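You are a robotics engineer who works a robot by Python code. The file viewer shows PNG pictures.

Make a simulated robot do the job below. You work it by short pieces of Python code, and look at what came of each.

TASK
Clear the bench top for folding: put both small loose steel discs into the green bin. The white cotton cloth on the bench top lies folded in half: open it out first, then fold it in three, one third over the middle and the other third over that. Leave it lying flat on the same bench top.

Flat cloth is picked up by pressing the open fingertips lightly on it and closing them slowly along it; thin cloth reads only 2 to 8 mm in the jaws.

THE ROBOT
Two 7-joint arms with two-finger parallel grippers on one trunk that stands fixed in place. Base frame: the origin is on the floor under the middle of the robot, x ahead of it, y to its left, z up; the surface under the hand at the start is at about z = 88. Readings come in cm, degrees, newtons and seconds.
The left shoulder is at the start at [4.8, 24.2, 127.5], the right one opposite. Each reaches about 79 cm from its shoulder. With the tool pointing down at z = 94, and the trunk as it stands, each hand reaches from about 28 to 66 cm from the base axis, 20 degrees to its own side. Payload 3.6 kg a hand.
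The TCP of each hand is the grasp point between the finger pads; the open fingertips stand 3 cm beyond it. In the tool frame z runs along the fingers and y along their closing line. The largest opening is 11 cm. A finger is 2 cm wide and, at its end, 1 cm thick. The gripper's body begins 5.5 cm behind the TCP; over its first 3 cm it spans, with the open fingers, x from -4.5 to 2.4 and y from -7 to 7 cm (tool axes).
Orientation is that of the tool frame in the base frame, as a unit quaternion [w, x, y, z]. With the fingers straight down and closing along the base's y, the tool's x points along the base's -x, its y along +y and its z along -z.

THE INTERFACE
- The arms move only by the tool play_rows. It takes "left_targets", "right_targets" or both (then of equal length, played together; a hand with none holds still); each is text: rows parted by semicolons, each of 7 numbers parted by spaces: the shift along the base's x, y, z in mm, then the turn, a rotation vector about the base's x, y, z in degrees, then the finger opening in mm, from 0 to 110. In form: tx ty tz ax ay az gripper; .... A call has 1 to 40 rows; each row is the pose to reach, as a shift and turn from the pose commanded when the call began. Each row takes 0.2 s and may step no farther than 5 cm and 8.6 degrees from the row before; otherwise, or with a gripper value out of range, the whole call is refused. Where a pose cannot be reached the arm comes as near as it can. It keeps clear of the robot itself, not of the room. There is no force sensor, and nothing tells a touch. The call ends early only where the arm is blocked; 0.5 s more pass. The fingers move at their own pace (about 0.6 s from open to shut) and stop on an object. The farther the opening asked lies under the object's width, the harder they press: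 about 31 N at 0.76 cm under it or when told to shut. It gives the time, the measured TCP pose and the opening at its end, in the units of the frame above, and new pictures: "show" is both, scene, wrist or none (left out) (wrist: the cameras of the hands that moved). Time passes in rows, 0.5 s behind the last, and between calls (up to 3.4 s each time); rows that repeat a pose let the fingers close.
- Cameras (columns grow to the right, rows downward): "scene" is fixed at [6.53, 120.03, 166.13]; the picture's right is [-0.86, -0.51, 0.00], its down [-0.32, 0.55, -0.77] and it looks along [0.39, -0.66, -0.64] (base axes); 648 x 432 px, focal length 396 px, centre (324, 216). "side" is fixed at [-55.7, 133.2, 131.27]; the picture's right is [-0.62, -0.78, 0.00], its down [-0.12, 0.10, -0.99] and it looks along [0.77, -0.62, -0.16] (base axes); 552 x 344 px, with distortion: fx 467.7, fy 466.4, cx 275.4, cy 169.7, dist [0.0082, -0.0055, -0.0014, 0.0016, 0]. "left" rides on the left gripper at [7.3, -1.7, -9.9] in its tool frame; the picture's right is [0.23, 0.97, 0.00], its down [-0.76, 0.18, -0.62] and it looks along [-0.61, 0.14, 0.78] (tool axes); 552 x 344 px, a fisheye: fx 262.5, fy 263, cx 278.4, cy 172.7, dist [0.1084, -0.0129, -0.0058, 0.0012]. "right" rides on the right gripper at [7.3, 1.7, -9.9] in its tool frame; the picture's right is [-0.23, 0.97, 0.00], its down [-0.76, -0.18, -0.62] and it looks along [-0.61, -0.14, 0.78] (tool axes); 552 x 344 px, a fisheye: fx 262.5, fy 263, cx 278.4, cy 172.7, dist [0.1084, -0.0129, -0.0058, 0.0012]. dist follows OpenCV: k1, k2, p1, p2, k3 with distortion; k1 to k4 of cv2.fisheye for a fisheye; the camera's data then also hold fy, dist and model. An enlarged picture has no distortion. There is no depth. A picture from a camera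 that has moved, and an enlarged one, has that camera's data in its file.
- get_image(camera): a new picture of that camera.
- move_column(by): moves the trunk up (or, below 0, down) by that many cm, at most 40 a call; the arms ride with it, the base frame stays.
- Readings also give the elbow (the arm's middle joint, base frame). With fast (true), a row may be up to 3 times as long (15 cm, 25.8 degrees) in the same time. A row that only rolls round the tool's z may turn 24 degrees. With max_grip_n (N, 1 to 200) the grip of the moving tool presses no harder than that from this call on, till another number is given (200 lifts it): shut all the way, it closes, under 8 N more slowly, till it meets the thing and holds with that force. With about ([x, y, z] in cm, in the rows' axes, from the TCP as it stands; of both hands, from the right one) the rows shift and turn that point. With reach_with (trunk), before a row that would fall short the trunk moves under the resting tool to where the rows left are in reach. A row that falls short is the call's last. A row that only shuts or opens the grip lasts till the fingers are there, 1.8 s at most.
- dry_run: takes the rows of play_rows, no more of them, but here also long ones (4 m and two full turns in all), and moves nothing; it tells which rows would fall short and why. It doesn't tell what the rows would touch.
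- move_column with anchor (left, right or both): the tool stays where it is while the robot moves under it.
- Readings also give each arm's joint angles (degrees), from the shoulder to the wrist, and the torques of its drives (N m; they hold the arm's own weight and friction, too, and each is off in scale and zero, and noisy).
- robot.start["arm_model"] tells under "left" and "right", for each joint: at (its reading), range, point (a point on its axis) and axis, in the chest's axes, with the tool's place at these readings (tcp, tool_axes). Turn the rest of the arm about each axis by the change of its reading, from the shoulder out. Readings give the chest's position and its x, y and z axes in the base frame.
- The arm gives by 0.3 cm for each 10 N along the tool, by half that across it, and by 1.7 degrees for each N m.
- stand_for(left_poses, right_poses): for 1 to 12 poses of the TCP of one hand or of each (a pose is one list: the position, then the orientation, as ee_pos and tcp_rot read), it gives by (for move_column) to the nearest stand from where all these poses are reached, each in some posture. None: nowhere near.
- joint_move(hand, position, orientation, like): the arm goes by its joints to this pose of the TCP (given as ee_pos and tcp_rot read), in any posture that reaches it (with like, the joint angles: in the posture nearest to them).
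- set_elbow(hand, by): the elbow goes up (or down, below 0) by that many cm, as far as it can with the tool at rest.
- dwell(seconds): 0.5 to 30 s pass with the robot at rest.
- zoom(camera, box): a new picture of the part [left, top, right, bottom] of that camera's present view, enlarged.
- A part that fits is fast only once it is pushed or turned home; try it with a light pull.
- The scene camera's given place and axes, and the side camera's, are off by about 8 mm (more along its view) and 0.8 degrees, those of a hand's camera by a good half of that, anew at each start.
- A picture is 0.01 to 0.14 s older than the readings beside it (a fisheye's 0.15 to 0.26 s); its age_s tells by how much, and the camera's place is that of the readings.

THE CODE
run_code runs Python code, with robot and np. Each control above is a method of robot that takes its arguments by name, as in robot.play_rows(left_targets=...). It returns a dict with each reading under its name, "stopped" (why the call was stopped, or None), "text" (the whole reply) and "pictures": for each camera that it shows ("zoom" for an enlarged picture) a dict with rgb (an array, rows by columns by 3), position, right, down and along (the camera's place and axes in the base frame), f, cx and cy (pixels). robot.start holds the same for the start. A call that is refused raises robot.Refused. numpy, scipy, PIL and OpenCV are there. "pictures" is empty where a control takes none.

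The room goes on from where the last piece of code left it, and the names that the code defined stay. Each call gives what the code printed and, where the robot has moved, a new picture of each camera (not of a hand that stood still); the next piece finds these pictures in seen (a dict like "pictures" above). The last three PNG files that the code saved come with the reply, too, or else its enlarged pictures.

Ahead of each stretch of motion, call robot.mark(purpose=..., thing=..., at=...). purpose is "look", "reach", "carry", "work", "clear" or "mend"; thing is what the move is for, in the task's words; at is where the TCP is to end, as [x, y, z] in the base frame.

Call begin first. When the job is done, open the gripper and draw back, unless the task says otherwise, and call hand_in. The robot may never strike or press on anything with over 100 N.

Request:
begin()

```text
The code runs in /workdir/runs/start0.
time: 0.0
left_ee_pos: [25.57, 38.98, 125.66]
left_tcp_rot: [0.0, 0.0, 1.0, 0.0]
left_gripper_width: 10.99
left_joint angles: [27.6, 144.3, -16.3, 130.0, 163.8, -85.5, 37.0]
left_joint torques: [2.27, 7.27, 3.57, -5.04, 0.09, 0.06, -0.08]
left_elbow: [-2.31, 43.3, 151.76]
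right_ee_pos: [41.11, 3.28, 132.18]
right_tcp_rot: [0.0, 0.0, 1.0, 0.001]
right_gripper_width: 10.99
right_joint angles: [132.1, 3.1, -96.2, 74.8, -92.9, 118.6, -148.4]
right_joint torques: [14.83, 5.02, 5.45, -4.08, -0.02, -0.22, 0.1]
right_elbow: [29.95, -23.12, 146.54]
trunk travel left (down, up): [-39.0, 37.3]
chest position: [2.88, 0.06, 127.56]
chest axes: [[0.9968, 0.0, -0.0795], [0.0, 1.0, -0.0002], [0.0795, 0.0002, 0.9968]]
at 0 s; pictures: scene, right, left, side
```

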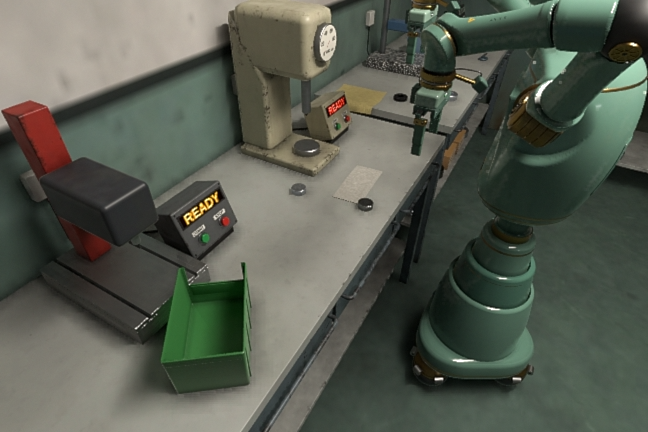

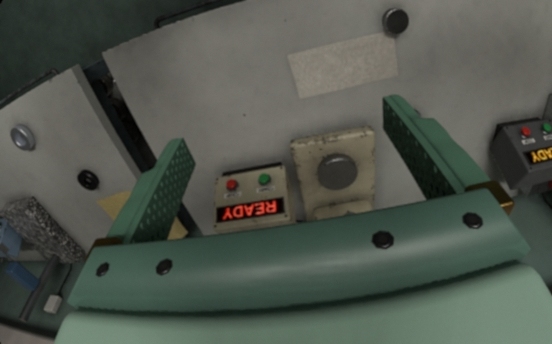

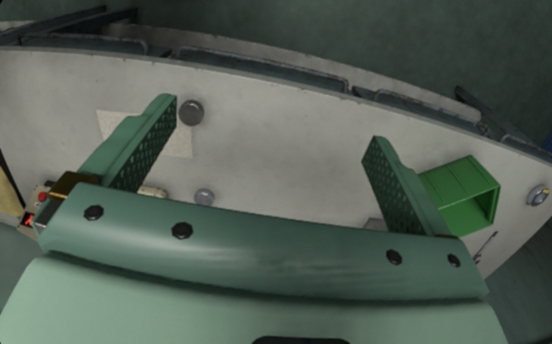

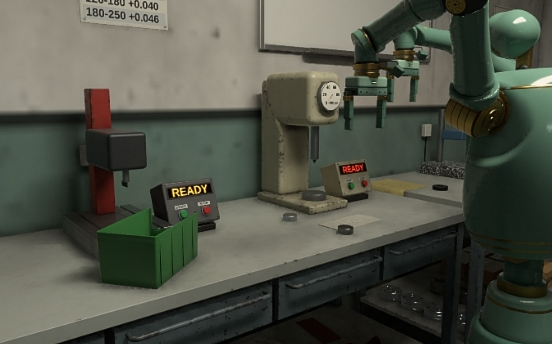

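```python
import json
print(robot.start.keys())
print(robot.start["arm_model"])
for k,v in robot.start['pictures'].items():
    print(k,{a:(b if a!='rgb' else b.shape) for a,b in v.items()})
from PIL import Image
z1=robot.zoom(camera='scene',box=[280,140,410,227])
print(z1['text'])
print({a:(b if a!='rgb' else b.shape) for a,b in z1['pictures']['zoom'].items()})
z2=robot.zoom(camera='right',box=[270,0,430,110])
z3=robot.zoom(camera='side',box=[270,180,400,260])
```

```text
dict_keys(['stopped', 'text', 'time', 'left_ee_pos', 'left_tcp_rot', 'left_gripper_width', 'left_joint angles', 'left_joint torques', 'left_elbow', 'right_ee_pos', 'right_tcp_rot', 'right_gripper_width', 'right_joint angles', 'right_joint torques', 'right_elbow', 'trunk travel left (down, up)', 'chest position', 'chest axes', 'pictures', 'arm_model'])
{'left': {'at': [27.6, 144.33, -16.29, 130.05, 163.75, -85.53, 37.01], 'range': [[-66.0, 170.0], [-23.0, 147.0], [-147.0, 147.0], [2.0, 144.0], [-164.0, 164.0], [-164.0, 164.0], [-172.0, 172.0]], 'point': [[1.95, 17.35, 0.03], [1.95, 24.15, 0.03], [-1.57, 29.6, 6.77], [-7.09, 43.0, 23.36], [2.57, 42.88, 23.38], [21.2, 38.95, 18.81], [21.64, 38.95, 13.32]], 'axis': [[0.0, -1.0, -0.0002], [0.8861, -0.0001, 0.4635], [0.3766, -0.583, -0.7199], [0.0108, 0.7799, -0.6258], [-0.9514, 0.2007, 0.2336], [-0.5594, -0.6916, 0.4568], [-0.0797, -0.0003, 0.9968]], 'slides': [False, False, False, False, False, False, False], 'tcp': [22.72, 38.96, -0.13], 'tool_axes': [[-0.9968, -0.0001, -0.0797], [-0.0001, 1.0, 0.0003], [0.0797, 0.0003, -0.9968]]}, 'right': {'at': [132.08, 3.09, -96.2, 74.78, -92.89, 118.57, -148.38], 'range': [[-66.0, 170.0], [-23.0, 147.0], [-147.0, 147.0], [2.0, 144.0], [-164.0, 164.0], [-164.0, 164.0], [-172.0, 172.0]], 'point': [[1.96, -17.39, 0.02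], [1.96, -24.19, 0.02], [8.89, -24.7, 6.28], [25.4, -22.98, 20.77], [30.19, -15.2, 23.92], [36.12, 3.28, 26.53], [36.56, 3.29, 21.04]], 'axis': [[0.0, -1.0, -0.0002], [0.6704, 0.0001, -0.742], [0.741, -0.054, 0.6694], [-0.6621, 0.1077, 0.7416], [0.3027, 0.9437, 0.1332], [-0.4125, 0.7377, -0.5344], [0.0795, 0.0004, -0.9968]], 'slides': [False, False, False, False, False, False, False], 'tcp': [37.63, 3.29, 7.59], 'tool_axes': [[-0.9968, 0.0005, -0.0795], [0.0005, 1.0, 0.0004], [0.0795, 0.0004, -0.9968]]}}
scene {'position': array([  6.53, 120.03, 166.13]), 'right': array([-0.863 , -0.5051,  0.    ]), 'down': array([-0.3235,  0.5528, -0.7679]), 'along': array([ 0.3879, -0.6628, -0.6405]), 'f': 395.7, 'cx': 324.0, 'cy': 216.0, 'age_s': 0.024, 'rgb': (432, 648, 3)}
right {'position': array([ 33.82,   4.95, 142.15]), 'right': array([2.270e-01, 9.739e-01, 2.000e-04]), 'down': array([ 0.7612, -0.1777,  0.6237]), 'along': array([ 0.6074, -0.1414, -0.7817]), 'f': 262.5, 'cx': 278.4, 'cy': 172.7, 'fy': 263.0, 'dist': array([ 0.1084, -0.0129, -0.0058,  0.0012]), 'model': 'fisheye', 'age_s': 0.166, 'rgb': (344, 552, 3)}
left {'position': array([ 18.2 ,  37.25, 135.52]), 'right': array([-0.2286,  0.9735, -0.001 ]), 'down': array([0.7611, 0.1794, 0.6234]), 'along': array([ 0.607 ,  0.1417, -0.7819]), 'f': 262.5, 'cx': 278.4, 'cy': 172.7, 'fy': 263.0, 'dist': array([ 0.1084, -0.0129, -0.0058,  0.0012]), 'model': 'fisheye', 'age_s': 0.183, 'rgb': (344, 552, 3)}
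side {'position': array([-55.7 , 133.2 , 131.27]), 'right': array([-0.623 , -0.7822,  0.    ]), 'down': array([-0.1216,  0.0969, -0.9878]), 'along': array([ 0.7727, -0.6154, -0.1555]), 'f': 467.7, 'cx': 275.4, 'cy': 169.7, 'fy': 466.4, 'dist': array([ 0.0082, -0.0055, -0.0014,  0.0016,  0.    ]), 'model': 'radial', 'age_s': 0.028, 'rgb': (344, 552, 3)}
4.97 times; it has an f, cx and cy of its own
{'position': array([  6.53, 120.03, 166.13]), 'right': array([-0.863 , -0.5051,  0.    ]), 'down': array([-0.3235,  0.5528, -0.7679]), 'along': array([ 0.3879, -0.6628, -0.6405]), 'f': 1964.8, 'cx': 219.7, 'cy': 377.4, 'age_s': 0.024, 'rgb': (432, 648, 3)}
at 0 s; pictures: 002_zoom.png, 003_zoom.png, 004_zoom.png
```

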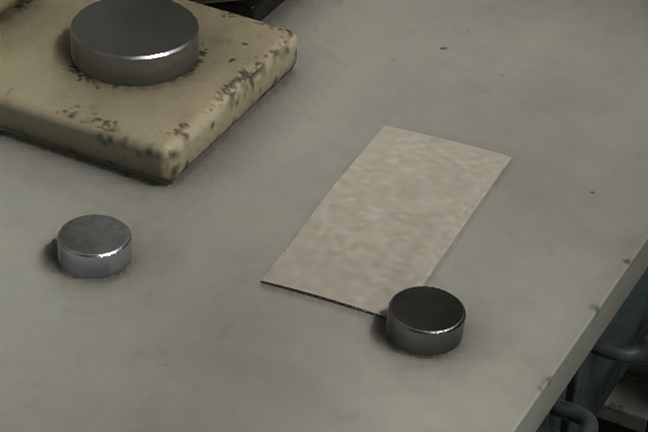

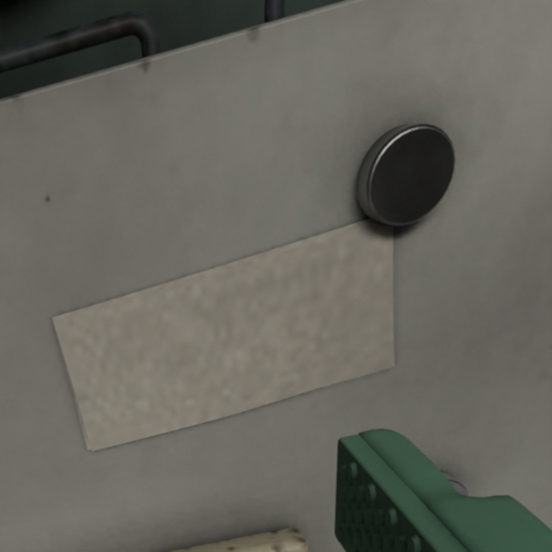

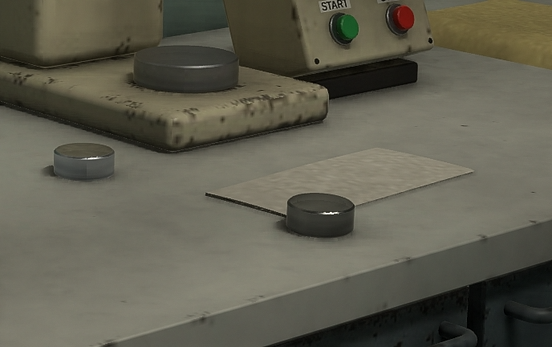

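```python
import cv2
from scipy.spatial.transform import Rotation as Rot
def ray(p,u,v):
    if p.get('model')=='fisheye':
        K=np.array([[p['f'],0,p['cx']],[0,p['fy'],p['cy']],[0,0,1.]])
        xy=cv2.fisheye.undistortPoints(np.array([[[u,v]]],float),K,np.array(p['dist'],float))[0,0]
    elif p.get('model')=='radial':
        K=np.array([[p['f'],0,p['cx']],[0,p['fy'],p['cy']],[0,0,1.]])
        xy=cv2.undistortPoints(np.array([[[u,v]]],float),K,np.array(p['dist'],float))[0,0]
    else:
        xy=[(u-p['cx'])/p['f'],(v-p['cy'])/p.get('fy',p['f'])]
    d=xy[0]*np.array(p['right'])+xy[1]*np.array(p['down'])+np.array(p['along'])
    return np.array(p['position'],float),d/np.linalg.norm(d)
def onz(p,u,v,z):
    o,d=ray(p,u,v); return o+d*(z-o[2])/d[2]
def tri(obs):
    A=np.zeros((3,3));b=np.zeros(3);rs=[]
    for p,u,v in obs:
        o,d=ray(p,u,v);M=np.eye(3)-np.outer(d,d);A+=M;b+=M@o;rs.append((o,M))
    x=np.linalg.solve(A,b)
    return x,[round(float(np.linalg.norm(M@(x-o))),2) for o,M in rs]
def proj(p,X):
    X=np.atleast_2d(np.array(X,float))-p['position']
    c=np.stack([X@p['right'],X@p['down'],X@p['along']],1)
    if p.get('model')=='fisheye':
        K=np.array([[p['f'],0,p['cx']],[0,p['fy'],p['cy']],[0,0,1.]])
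        return cv2.fisheye.projectPoints(c[None],np.zeros(3),np.zeros(3),K,np.array(p['dist'],float))[0][0]
    if p.get('model')=='radial':
        K=np.array([[p['f'],0,p['cx']],[0,p['fy'],p['cy']],[0,0,1.]])
        return cv2.projectPoints(c,np.zeros(3),np.zeros(3),K,np.array(p['dist'],float))[0][:,0]
    return np.stack([p['cx']+p['f']*c[:,0]/c[:,2],p['cy']+p.get('fy',p['f'])*c[:,1]/c[:,2]],1)
np.set_printoptions(precision=2,suppress=True)
a=z1['pictures']['zoom'];b=z2['pictures']['zoom'];c=z3['pictures']['zoom']
print({k:v for k,v in b.items() if k!='rgb'})
pts={'far-left(+x,+y)':[(261,282),(396,367),(205,194)],'far-right':[(386,126),(91,451),(377,148)],'near-right':[(512,158),(52,318),(474,171)],'dark':[(426,309),(411,174),(321,203)]}
for k,v in pts.items():
    print(k,tri([(a,*v[0]),(b,*v[1]),(c,*v[2])]),tri([(a,*v[0]),(b,*v[1])]))
    print('   ',onz(a,*v[0],88),onz(b,*v[1],88),onz(c,*v[2],88))
print(tri([(a,94,234),(c,84,151)]))
z4=robot.zoom(camera='left',box=[80,80,240,220])
z5=robot.zoom(camera='scene',box=[130,245,300,405])
z6=robot.zoom(camera='left',box=[400,130,520,250])
```

```text
{'position': array([ 33.82,   4.95, 142.15]), 'right': array([0.23, 0.97, 0.  ]), 'down': array([ 0.76, -0.18,  0.62]), 'along': array([ 0.61, -0.14, -0.78]), 'f': 741.7, 'cx': 26.1, 'cy': 664.4, 'age_s': 0.166}
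far-left(+x,+y) (array([56.19, 27.06, 87.43]), [1.49, 0.31, 1.36]) (array([56.88, 27.6 , 86.34]), [0.55, 0.55])
    [56.46 29.33 88.  ] [55.62 26.76 88.  ] [55.7  25.88 88.  ]
far-right (array([57.78,  4.79, 87.07]), [1.71, 0.53, 1.46]) (array([58.71,  4.76, 85.4 ]), [0.73, 0.73])
    [57.86  8.18 88.  ] [56.82  4.67 88.  ] [57.05  3.93 88.  ]
near-right (array([47.83,  3.86, 86.97]), [1.78, 0.65, 1.38]) (array([48.51,  3.84, 85.44]), [0.95, 0.95])
    [48.17  7.41 88.  ] [46.93  3.72 88.  ] [46.84  3.45 88.  ]
dark (array([44.22, 26.4 , 89.26]), [1.63, 0.56, 1.28]) (array([44.71, 26.92, 88.3 ]), [0.88, 0.88])
    [45.81 26.46 88.  ] [43.88 26.79 88.  ] [48.14 20.55 88.  ]
(array([68.03, 29.68, 88.96]), [1.38, 1.38])
at 0 s; pictures: 005_zoom.png, 006_zoom.png, 007_zoom.png
```

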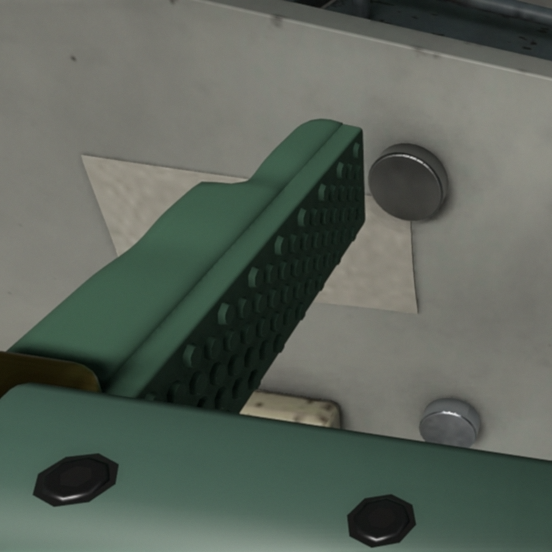

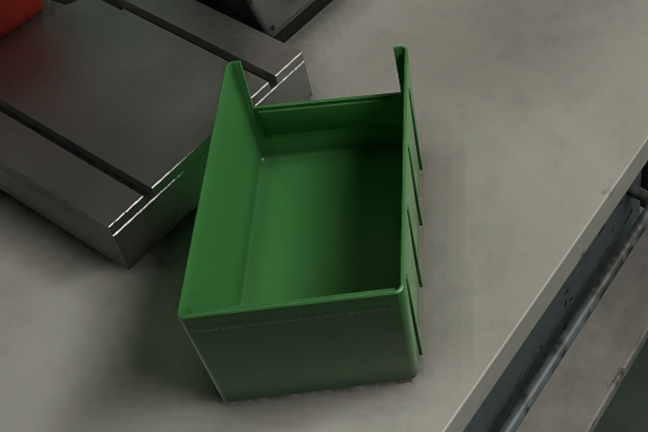

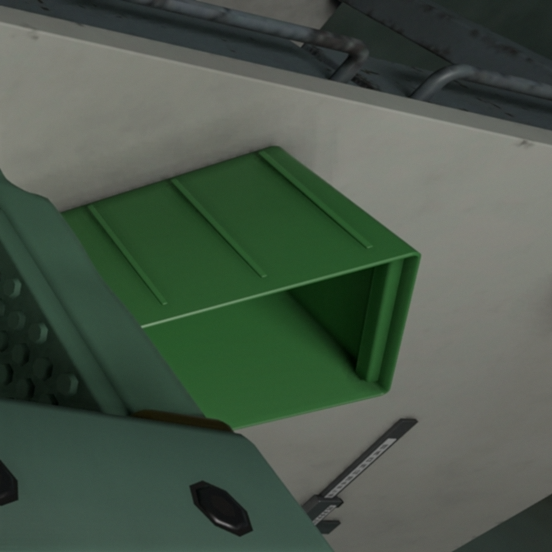

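```python
def Z(cam,box,name=None,up=1):
    r=robot.zoom(camera=cam,box=box)['pictures']['zoom']
    if name:
        im=Image.fromarray(r['rgb'])
        if up!=1: im=im.resize((int(im.width*up),int(im.height*up)),Image.LANCZOS)
        im.save(name)
    return r
q1=Z('side',[312,208,388,238],'a.png',2)
q2=Z('scene',[325,158,395,212],'b.png',2)
q3=Z('right',[280,25,410,105],'c.png',2)
```

```text
at 0 s; pictures: a.png, b.png, c.png
```

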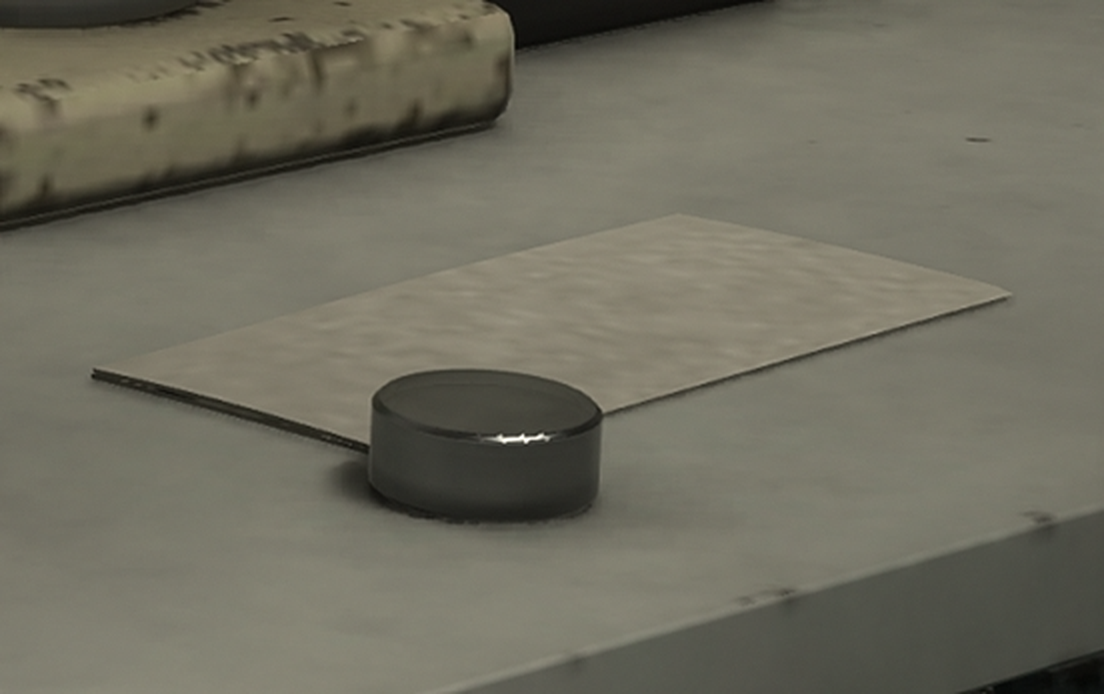

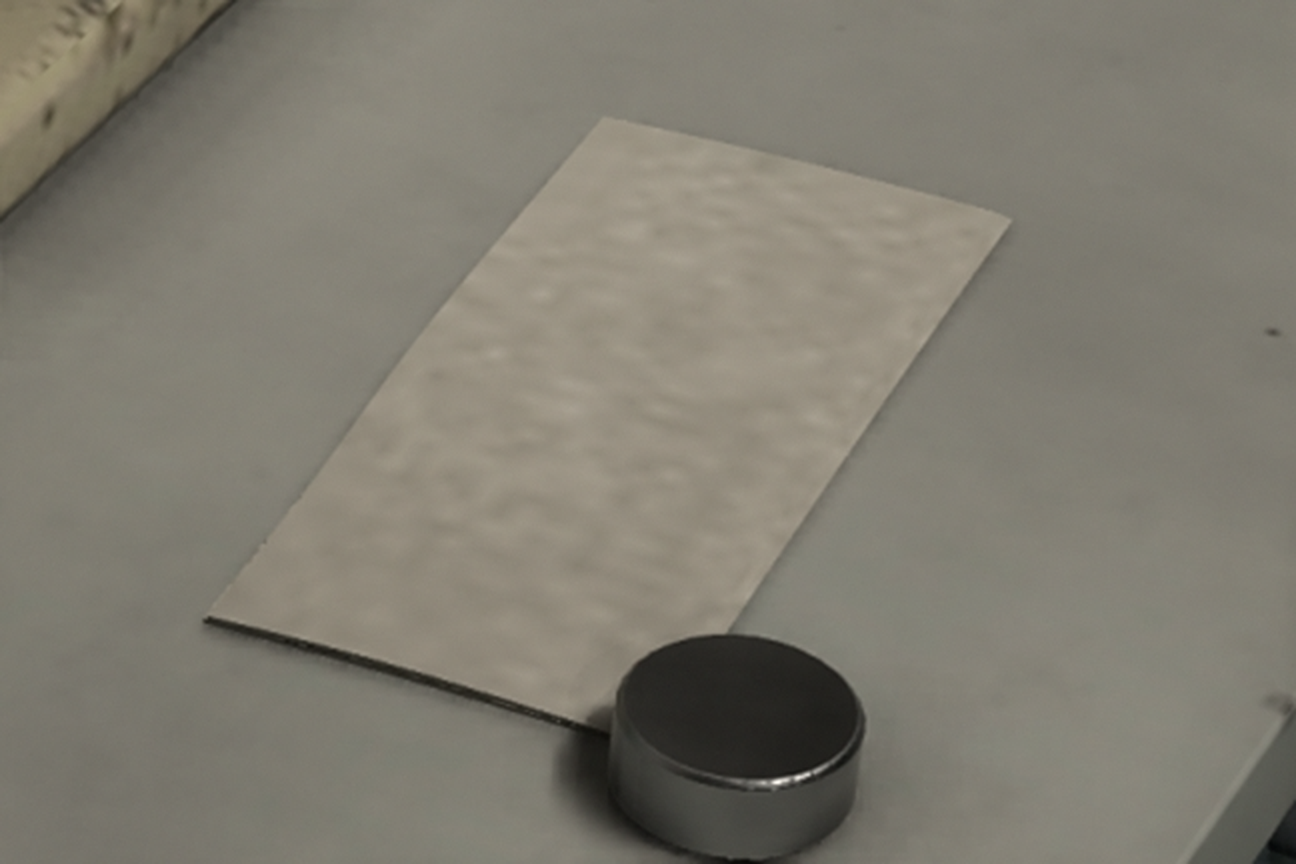

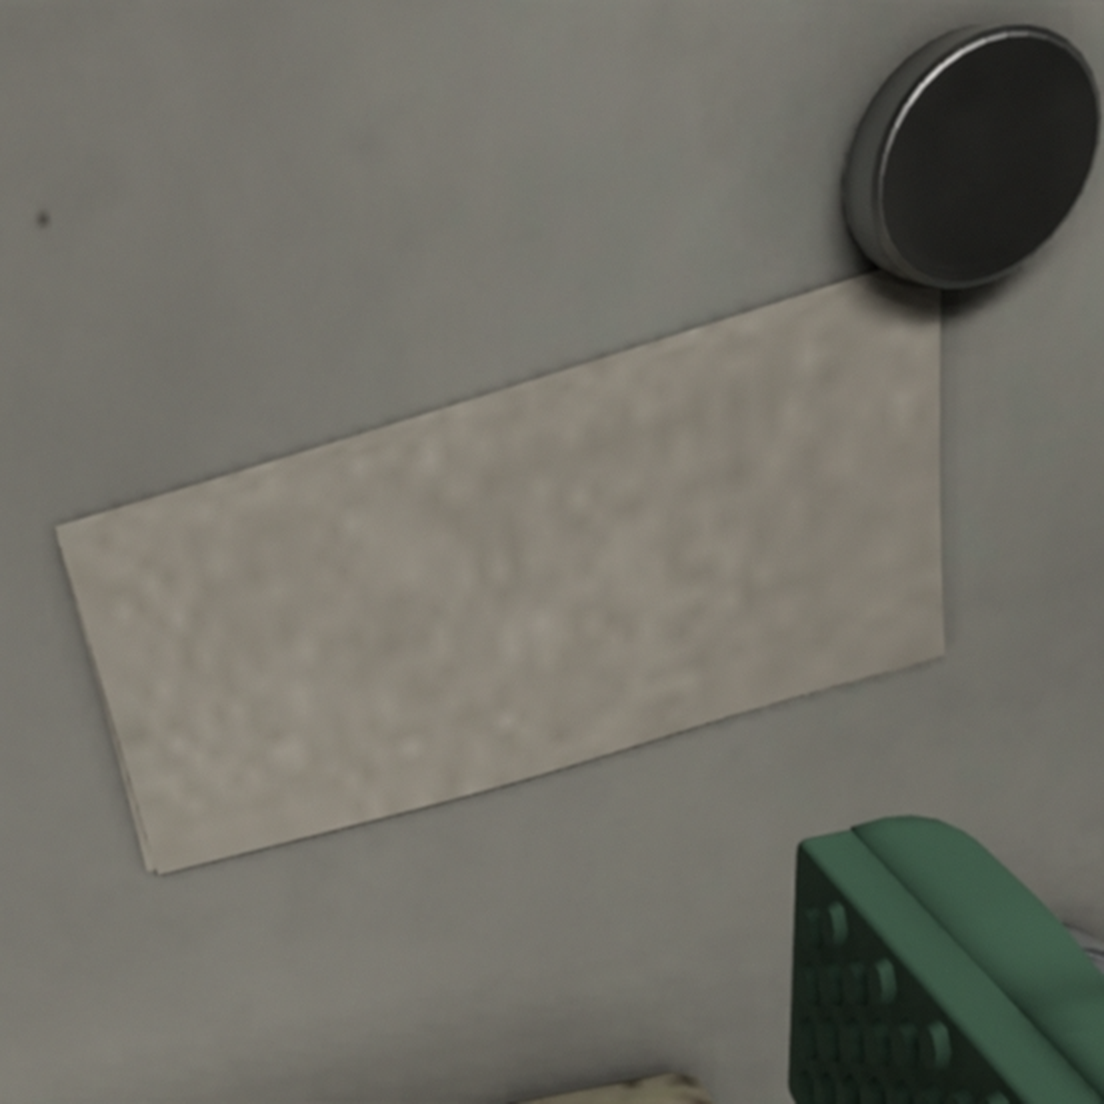

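```python
q4=Z('side',[85,195,225,300],'a.png',2)
q5=Z('scene',[225,100,375,200],'b.png',2)
q6=Z('right',[200,110,390,240],'c.png',2)
```

```text
at 0 s; pictures: a.png, b.png, c.png
```

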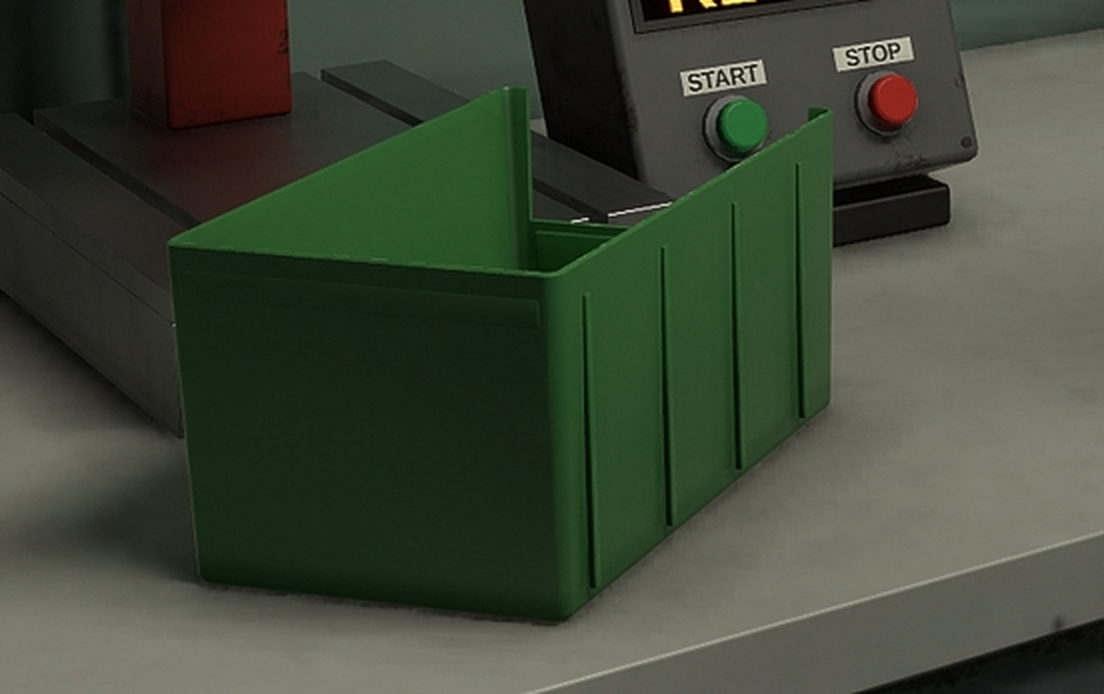

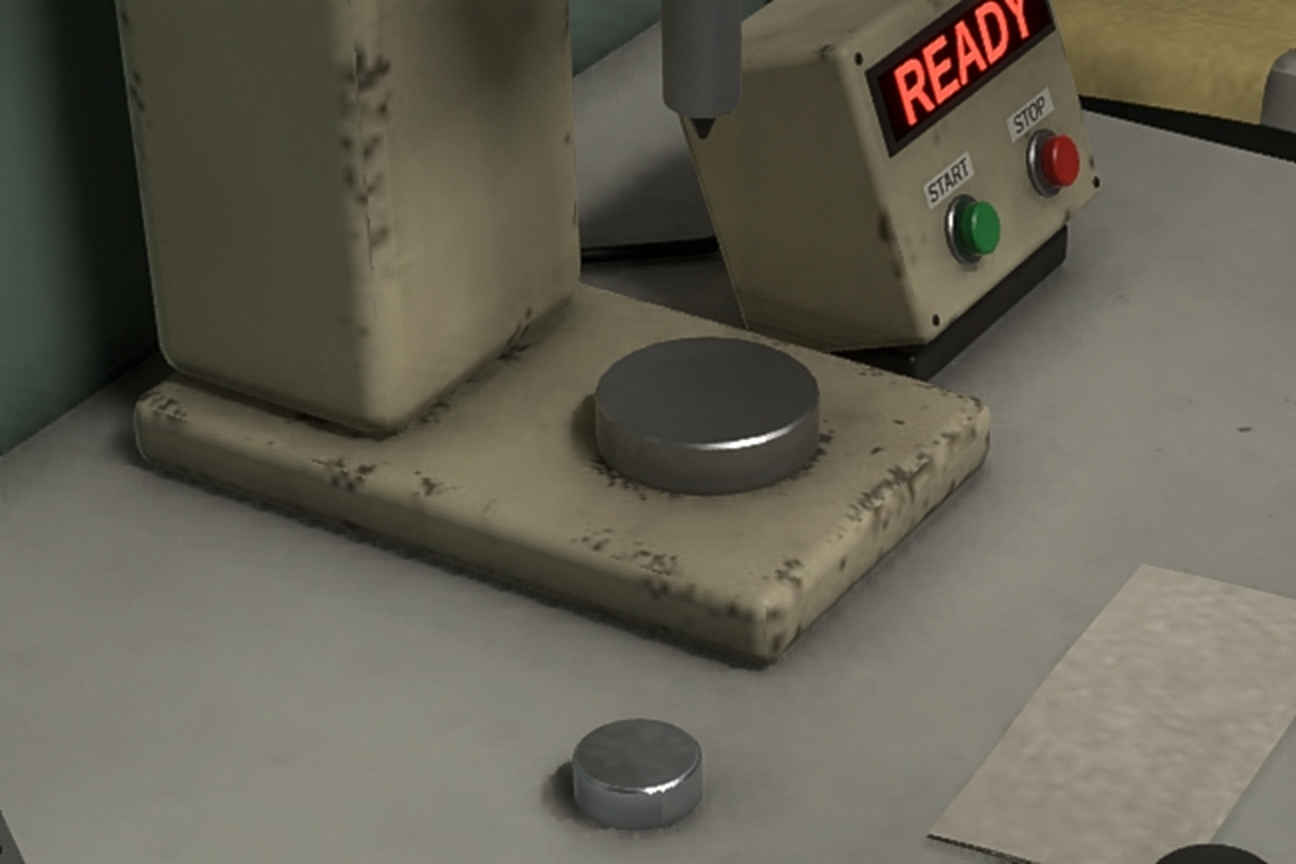

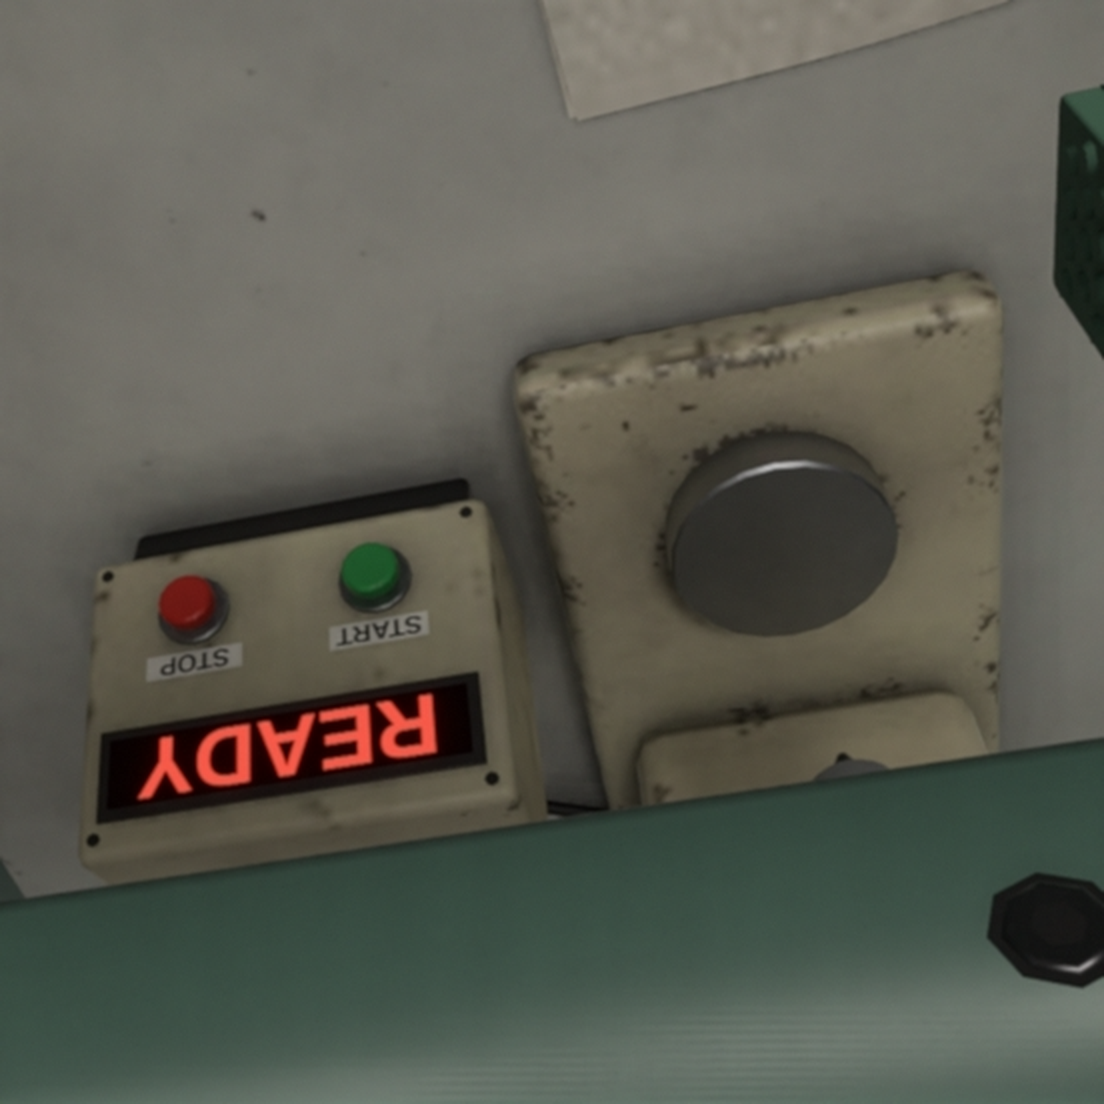

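```python
from scipy.optimize import least_squares
OBS=[]
def ob(cam,p,up,**kw):
    for k,(u,v) in kw.items():
        OBS.append((cam,p,k,(u+0.5)/up-0.5,(v+0.5)/up-0.5))
ob('scene',q2,2,FL=(205,619),FR=(604,118),NR=(1012,220),sA=(1273,332),dark=(740,706))
ob('scene',q5,2,sB=(1244,429),s1=(936,320),s2=(1096,182),s3=(858,59),gb=(982,228),rb=(1063,160),light=(637,754),anvil=(708,388))
ob('right',q6,2,sB=(258,215),s1=(466,512),s2=(108,576),s3=(492,778),gb=(370,570),rb=(186,601),anvil=(784,550))
ob('right',q3,2,sA=(43,218),NR=(57,526),FR=(156,873),FL=(945,654),dark=(990,155))
ob('side',q1,2,sB=(978,140),FL=(94,371),FR=(680,213),NR=(1012,294),dark=(487,402))
ob('side',c,1,gb=(346,27),rb=(404,18),s1=(303,66),s2=(430,41),light=(84,151),anvil=(186,56))
ob('left',z4['pictures']['zoom'],1,sA=(73,58),NR=(82,154),FL=(418,313),dark=(408,186),light=(449,428))
ob('scene',z5['pictures']['zoom'],1,bA=(179,316),bB=(404,290),bC=(231,63),bD=(402,47),bB0=(417,379),bA0=(225,401))
ob('side',q4,2,bA=(169,243),bB=(556,275),bC=(507,88),bD=(828,110),bB0=(562,622),bA0=(202,582))
ob('left',z6['pictures']['zoom'],1,bB=(419,254),bA=(388,392),bB0=(277,147))
CAMS=['scene','side','left','right']
CAL={k:np.zeros(6) for k in CAMS}
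def corr(p,cam,cal=None):
    cal=CAL[cam] if cal is None else cal
    R=np.stack([p['right'],p['down'],p['along']],1)
    R2=R@Rot.from_rotvec(np.radians(cal[3:])).as_matrix()
    q=dict(p);q['position']=np.array(p['position'])+R@cal[:3];q['right'],q['down'],q['along']=R2.T
    return q
def bundle(plane=(),known={},verbose=True):
    names=sorted({o[2] for o in OBS})
    X0=[]
    for n in names:
        os_=[(o[1],o[3],o[4]) for o in OBS if o[2]==n]
        X0.append(known[n] if n in known else (tri(os_)[0] if len(os_)>1 else onz(*os_[0],87.5)))
    x0=np.concatenate([np.zeros(24),np.ravel(X0),[87.5]])
    def res(x):
        r=[];P=dict(zip(names,x[24:-1].reshape(-1,3)))
        for cam,p,k,u,v in OBS:
            i=CAMS.index(cam);q=corr(p,cam,x[6*i:6*i+6])
            r+=list((proj(q,P[k])[0]-[u,v])/(3.0 if k[0]=='b' else 1.5))
        for i,cam in enumerate(CAMS):
            s=(0.6,0.55) if i<2 else (0.3,0.3)
            r+=list(x[6*i:6*i+3]/s[0])+list(x[6*i+3:6*i+6]/s[1])
        for k,dz in plane: r.append((P[k][2]-dz-x[-1])/0.08)
        for k,val in known.items(): r+=list((P[k]-val)/0.1)
        r.append((x[-1]-TZP[0])/TZP[1])
        return np.array(r)
    s=least_squares(res,x0,loss='soft_l1',f_scale=2)
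    for i,cam in enumerate(CAMS): CAL[cam]=s.x[6*i:6*i+6]
    P=dict(zip(names,s.x[24:-1].reshape(-1,3)))
    cov=np.linalg.inv(s.jac.T@s.jac)
    if verbose:
        print('cost',s.cost,'table',s.x[-1],np.sqrt(cov[-1,-1]));print(CAL)
        for j,n in enumerate(names): print(n,P[n],np.sqrt(np.diag(cov)[24+3*j:27+3*j]))
        r=res(s.x)
        for j,o in enumerate(OBS):
            if np.hypot(*r[2*j:2*j+2])>2: print('bad',o[0],o[2],r[2*j:2*j+2])
    return P,s.x[-1]
TZP=(88,0.7)
PL=[('sA',0),('sB',0),('FL',0.3),('FR',0.3),('NR',0.25),('bB0',0),('bA0',0)]
P,TZ=bundle(PL)
```

```text
cost 24.575994365169777 table 88.03837974644682 0.30062419298352944
{'scene': array([ 0.19,  0.  , -0.52,  0.56,  1.01, -0.24]), 'side': array([-0.01,  0.22,  0.42,  0.06, -0.03, -0.23]), 'left': array([ 0.08,  0.03, -0.05, -0.18,  0.02,  0.31]), 'right': array([-0.06,  0.  ,  0.09, -0.06,  0.06, -0.29])}
FL [55.29 26.35 88.3 ] [0.33 0.28 0.3 ]
FR [56.68  4.57 88.34] [0.35 0.32 0.31]
NR [46.86  3.63 88.25] [0.32 0.31 0.3 ]
anvil [75.13  9.99 94.07] [0.42 0.34 0.34]
bA [ 49.8  100.9  100.59] [0.38 0.36 0.32]
bA0 [ 49.99 100.35  88.04] [0.45 0.36 0.31]
bB [ 38.26  91.85 100.52] [0.33 0.33 0.3 ]
bB0 [38.84 91.88 88.05] [0.35 0.34 0.3 ]
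bC [ 63.73  82.55 100.66] [0.65 0.44 0.48]
bD [ 52.79  73.68 100.5 ] [0.56 0.45 0.44]
dark [43.46 25.78 90.12] [0.3  0.27 0.29]
gb [71.13 -7.14 95.37] [0.44 0.39 0.34]
light [66.32 29.61 89.96] [0.39 0.31 0.34]
rb [ 71.08 -15.27  95.37] [0.46 0.44 0.35]
s1 [71.46 -3.05 92.23] [0.46 0.38 0.36]
s2 [ 71.19 -19.39  92.53] [0.48 0.48 0.37]
s3 [ 75.39  -3.01 104.03] [0.45 0.36 0.33]
sA [40.14  4.65 88.08] [0.31 0.31 0.3 ]
sB [57.94 -8.69 88.05] [0.38 0.38 0.31]
bad scene s1 [-2.2   1.34]
bad side s1 [ 6.92 -1.07]
at 0 s; pictures: none, as the robot has not moved
```

```python
def quat(R):
    q=Rot.from_matrix(R).as_quat(); return [float(q[3]),float(q[0]),float(q[1]),float(q[2])]
def Rq(q): return Rot.from_quat([q[1],q[2],q[3],q[0]]).as_matrix()
R0=np.diag([-1.,1,-1])
def Rz(a): return Rot.from_euler('z',a,degrees=True).as_matrix()
def tool(yaw,tilt=0,tdir=None):
    # yaw about base z from the standard down pose; fingers lean by tilt toward azimuth tdir
    tdir=yaw if tdir is None else tdir
    ax=np.array([np.sin(np.radians(tdir)),-np.cos(np.radians(tdir)),0])
    return Rot.from_rotvec(ax*np.radians(tilt)).as_matrix()@Rz(yaw)@R0
print(tool(0,30)[:,2])
def sf(l=None,r=None):
    kw={}
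    if l: kw['left_poses']=[list(map(float,p))+quat(R) for p,R in l]
    if r: kw['right_poses']=[list(map(float,p))+quat(R) for p,R in r]
    return robot.stand_for(**kw)
r=sf([((66.3,29.6,91.3),tool(0))]);print(r)
for p in [(53,82,93),(53,82,98),(53,82,104)]:
  for tilt in (0,15,30,45,60,75):
    r=sf([(p,tool(38.5,tilt))]);print(p,tilt,r['text'])
```

```text
[ 0.5   0.   -0.87]
{'stopped': None, 'text': 'by: -30.0', 'by': -30.0, 'pictures': {}}
(53, 82, 93) 0 by: None
(53, 82, 93) 15 by: None
(53, 82, 93) 30 by: None
(53, 82, 93) 45 by: -30.0
(53, 82, 93) 60 by: -30.0
(53, 82, 93) 75 by: -30.0
(53, 82, 98) 0 by: None
(53, 82, 98) 15 by: None
(53, 82, 98) 30 by: None
(53, 82, 98) 45 by: None
(53, 82, 98) 60 by: -30.0
(53, 82, 98) 75 by: -30.0
(53, 82, 104) 0 by: None
(53, 82, 104) 15 by: None
(53, 82, 104) 30 by: None
(53, 82, 104) 45 by: None
(53, 82, 104) 60 by: -20.0
(53, 82, 104) 75 by: -30.0
at 0 s; pictures: scene, side
```

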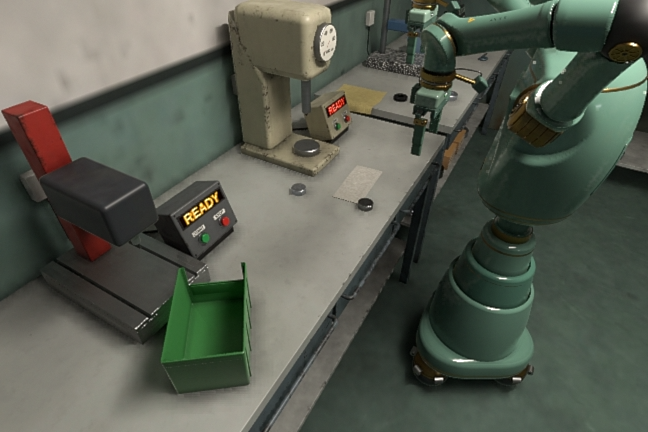

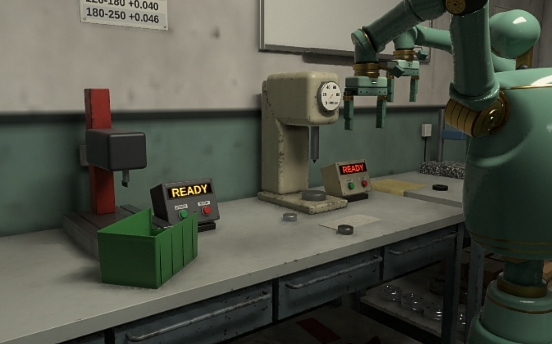

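```python
AM=robot.start['arm_model']
def fk(hand,q):
    m=AM[hand];T=np.eye(4);pts=[]
    for i in range(7):
        p=np.array(m['point'][i]);ax=np.array(m['axis'][i]);ax=ax/np.linalg.norm(ax)
        pts.append(T[:3,:3]@p+T[:3,3])
        R=Rot.from_rotvec(ax*np.radians(q[i]-m['at'][i])).as_matrix()
        M=np.eye(4);M[:3,:3]=R;M[:3,3]=p-R@p;T=T@M
    return T[:3,:3]@np.array(m['tcp'])+T[:3,3],T[:3,:3]@np.array(m['tool_axes']).T,np.array(pts)
for e in (2,10,20,30,40):
    p,R,pts=fk('left',[0,0,0,e,0,0,0]);print(e,p,pts[[1,3,5,6]].ravel(),np.linalg.norm(pts[5]-pts[1]))
print(R)
for z in (80,91,100,110):
    print(z,[(x,sf([((x,24.2,z),tool(0))])['by']) for x in range(54,80,2)])
```

```text
2 [  3.65  24.17 -79.02] [  1.95  24.15   0.03   4.88  24.15 -31.16   2.98  24.16 -60.03   3.17
  24.16 -65.54] 60.0731676092384
10 [ 10.32  24.17 -78.73] [  1.95  24.15   0.03   4.88  24.15 -31.16   7.01  24.16 -60.02   7.97
  24.16 -65.44] 60.26112156716726
20 [ 18.5   24.17 -77.06] [  1.95  24.15   0.03   4.88  24.15 -31.16  11.99  24.16 -59.21  13.88
  24.16 -64.38] 60.08388690818417
30 [ 26.26  24.17 -74.  ] [  1.95  24.15   0.03   4.88  24.15 -31.16  16.75  24.16 -57.55  19.51
  24.16 -62.32] 59.45010611440178
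40 [ 33.38  24.17 -69.63] [  1.95  24.15   0.03   4.88  24.15 -31.16  21.16  24.16 -55.08  24.7
  24.16 -59.3 ] 58.36462631325289
[[-0.77 -0.    0.64]
 [ 0.    1.    0.  ]
 [-0.64  0.   -0.77]]
80 [(54, -20.0), (56, -20.0), (58, -20.0), (60, -30.0), (62, -30.0), (64, -30.0), (66, -30.0), (68, -30.0), (70, -30.0), (72, -30.0), (74, None), (76, None), (78, None)]
91 [(54, -10.0), (56, -20.0), (58, -20.0), (60, -20.0), (62, -30.0), (64, -30.0), (66, -30.0), (68, -30.0), (70, -30.0), (72, None), (74, None), (76, None), (78, None)]
100 [(54, -10.0), (56, -10.0), (58, -20.0), (60, -30.0), (62, -30.0), (64, -30.0), (66, -30.0), (68, -30.0), (70, None), (72, None), (74, None), (76, None), (78, None)]
110 [(54, -10.0), (56, -10.0), (58, -10.0), (60, -10.0), (62, -20.0), (64, -20.0), (66, None), (68, None), (70, None), (72, None), (74, None), (76, None), (78, None)]
at 0 s; pictures: scene, side
```

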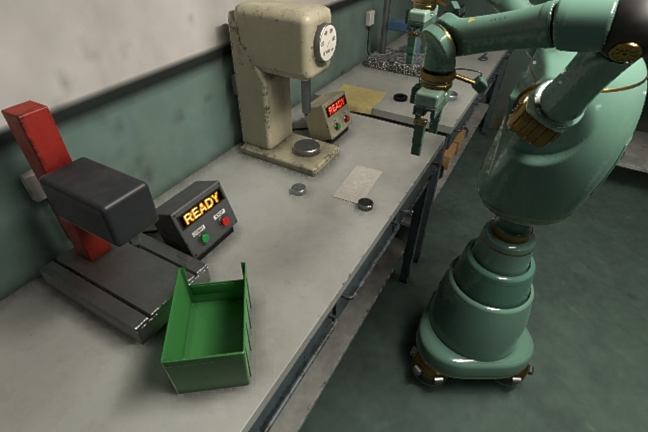

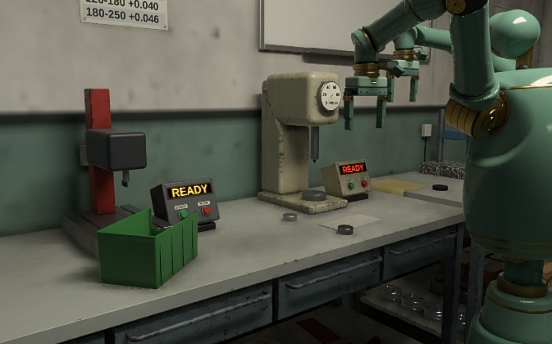

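```python
q7=Z('side',[55,75,235,245],'a.png',2)
q8=Z('scene',[0,90,270,350],'b.png',2)
q9=Z('side',[245,60,385,220],'c.png',2)
```

```text
at 0 s; pictures: a.png, b.png, c.png
```

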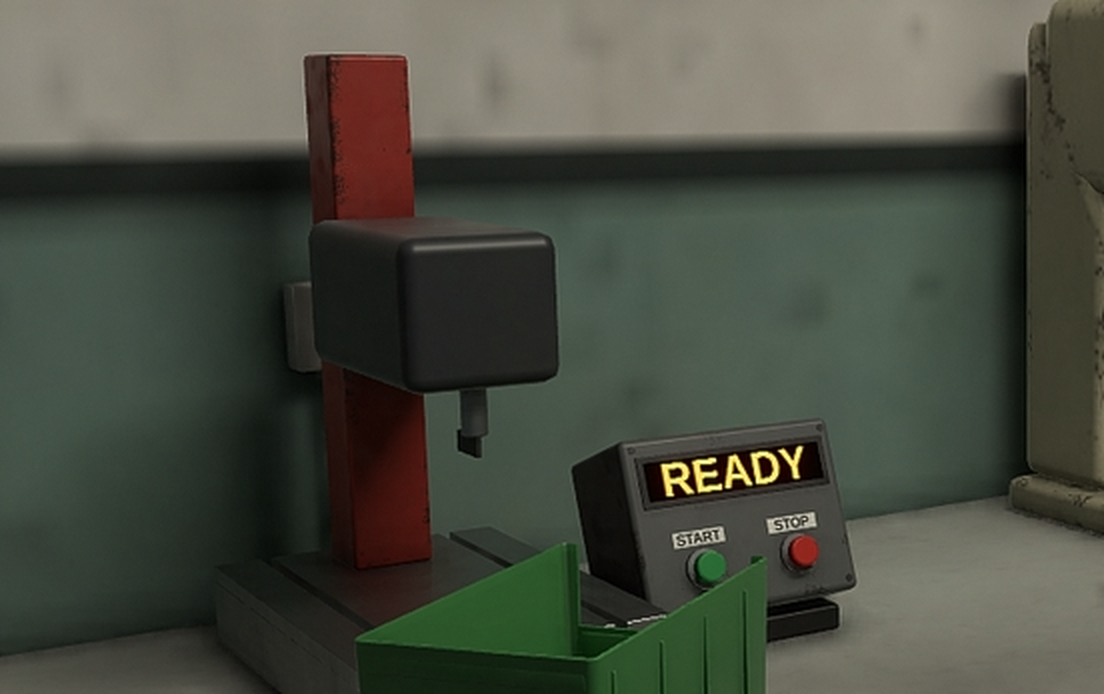

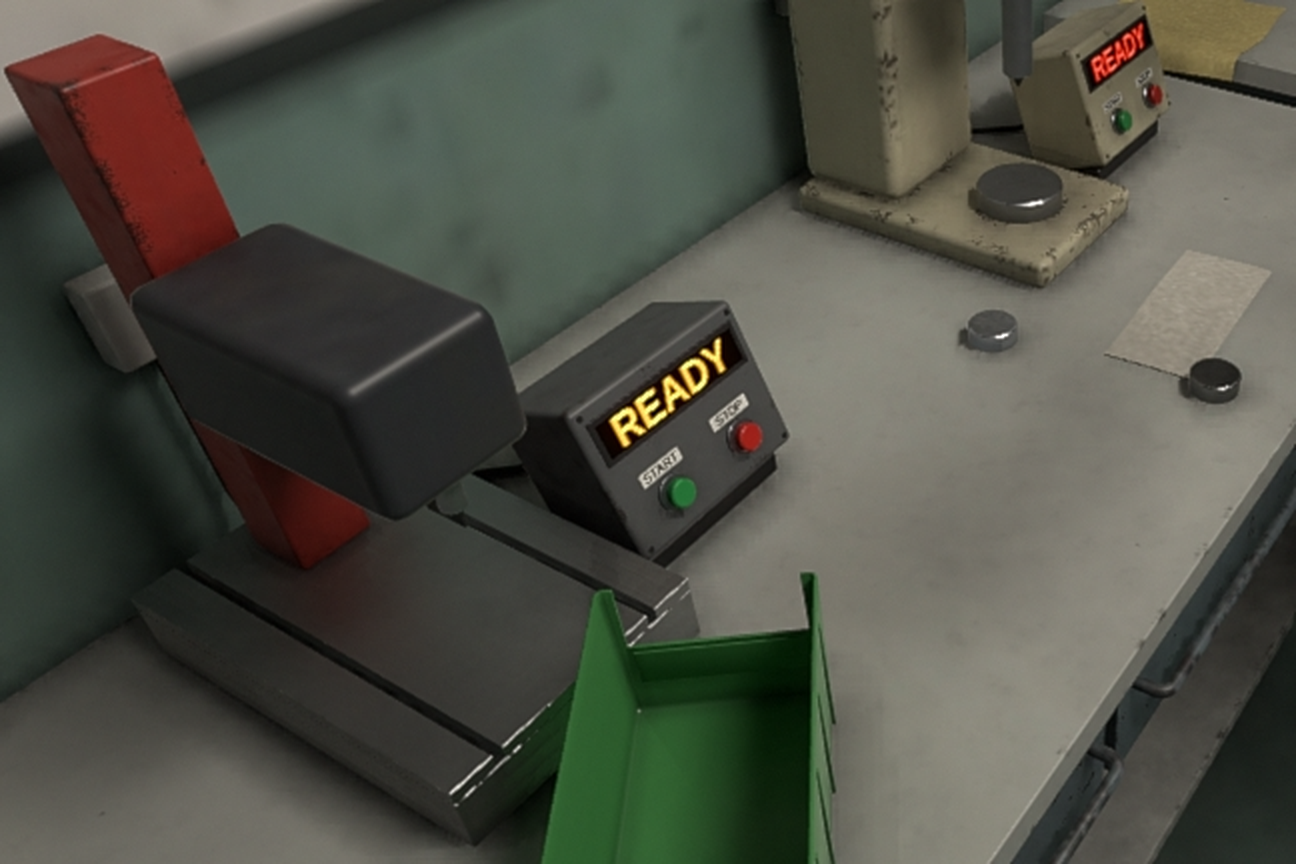

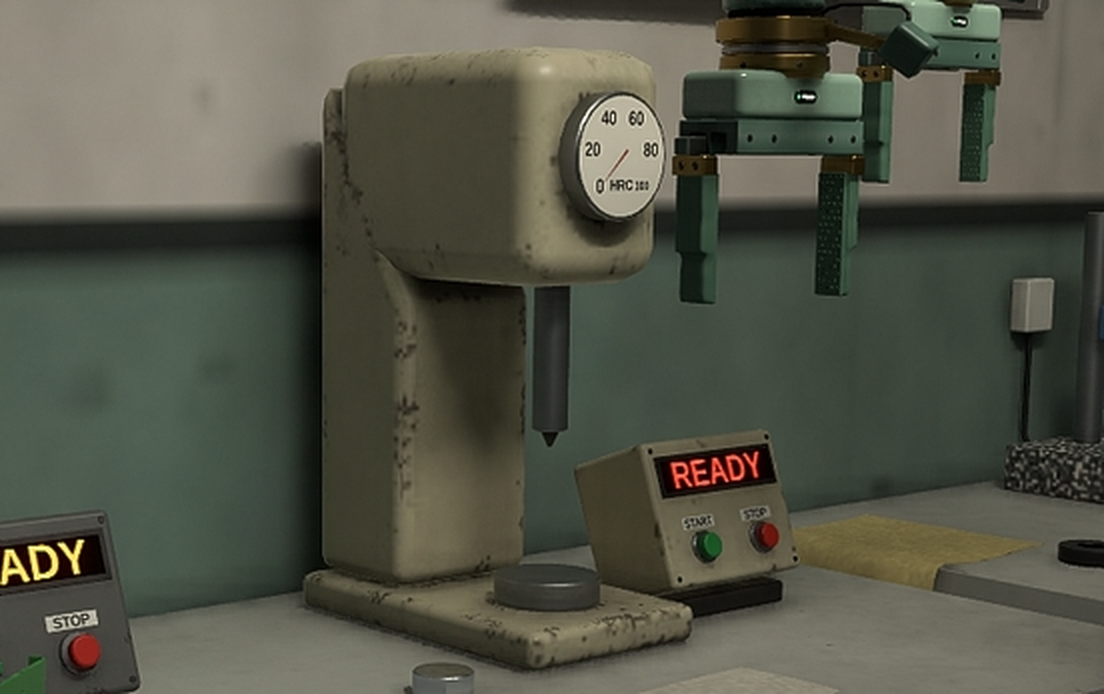

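```python
def C(p,cam,u,v,up=2): return (corr(p,cam),(u+.5)/up-.5,(v+.5)/up-.5)
for n,s1,s2 in [('press head top front -y',(552,238),(484,308)),('press head top front +y',(405,243),(350,395)),('press head low -y',(556,376),(525,430)),('box green',(710,568),(682,492)),('box red',(803,551),(748,436)),('box corner',(857,588),(790,436)),('low wall C side',(580,627),(634,648))]:
    print(n,tri([C(q7,'side',*s1),C(q8,'scene',*s2)]))
S=robot.start['pictures']
print('dial',tri([C(q9,'side',620,157),C(S['scene'],'scene',326,42,1)]))
print('tester base corner',onz(*C(q5,'scene',768,668),88),onz(*C(q6,'right',975,272),88),onz(*C(q6,'right',520,358),88))
for u,v in [(5,97),(360,1)]: print('edge',onz(*C(b,'right',u,v,1),88))
print('edge',onz(*C(z6['pictures']['zoom'],'left',545,143,1),88))
# disc sizes
print(np.linalg.norm(onz(*C(q2,'scene',614,706),90.1)-onz(*C(q2,'scene',866,712),90.1)),np.linalg.norm(onz(*C(q5,'scene',573,756),90)-onz(*C(q5,'scene',701,752),90)))
q10=Z('scene',[395,0,520,170],'a.png',2)
q11=Z('side',[330,0,470,140],'b.png',2)
```

```text
press head top front -y (array([ 69.6 ,  80.31, 120.67]), [0.09, 0.09])
press head top front +y (array([ 68.84,  90.4 , 120.91]), [0.14, 0.14])
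press head low -y (array([ 69.43,  80.42, 111.14]), [0.03, 0.03])
box green (array([70.97, 68.18, 95.25]), [0.05, 0.05])
box red (array([70.97, 60.21, 95.36]), [0.01, 0.01])
box corner (array([71.31, 55.12, 91.51]), [0.05, 0.05])
low wall C side (array([62.82, 82.02, 95.01]), [0.16, 0.16])
dial (array([ 68.29,   8.93, 131.14]), [0.14, 0.14])
tester base corner [66.65 19.28 88.  ] [67.   19.59 88.  ] [66.9   0.35 88.  ]
edge [34.69  3.32 88.  ]
edge [34.96 23.14 88.  ]
edge [ 34.27 111.04  88.  ]
5.025821112970553 4.950133406587235
at 0 s; pictures: a.png, b.png
```

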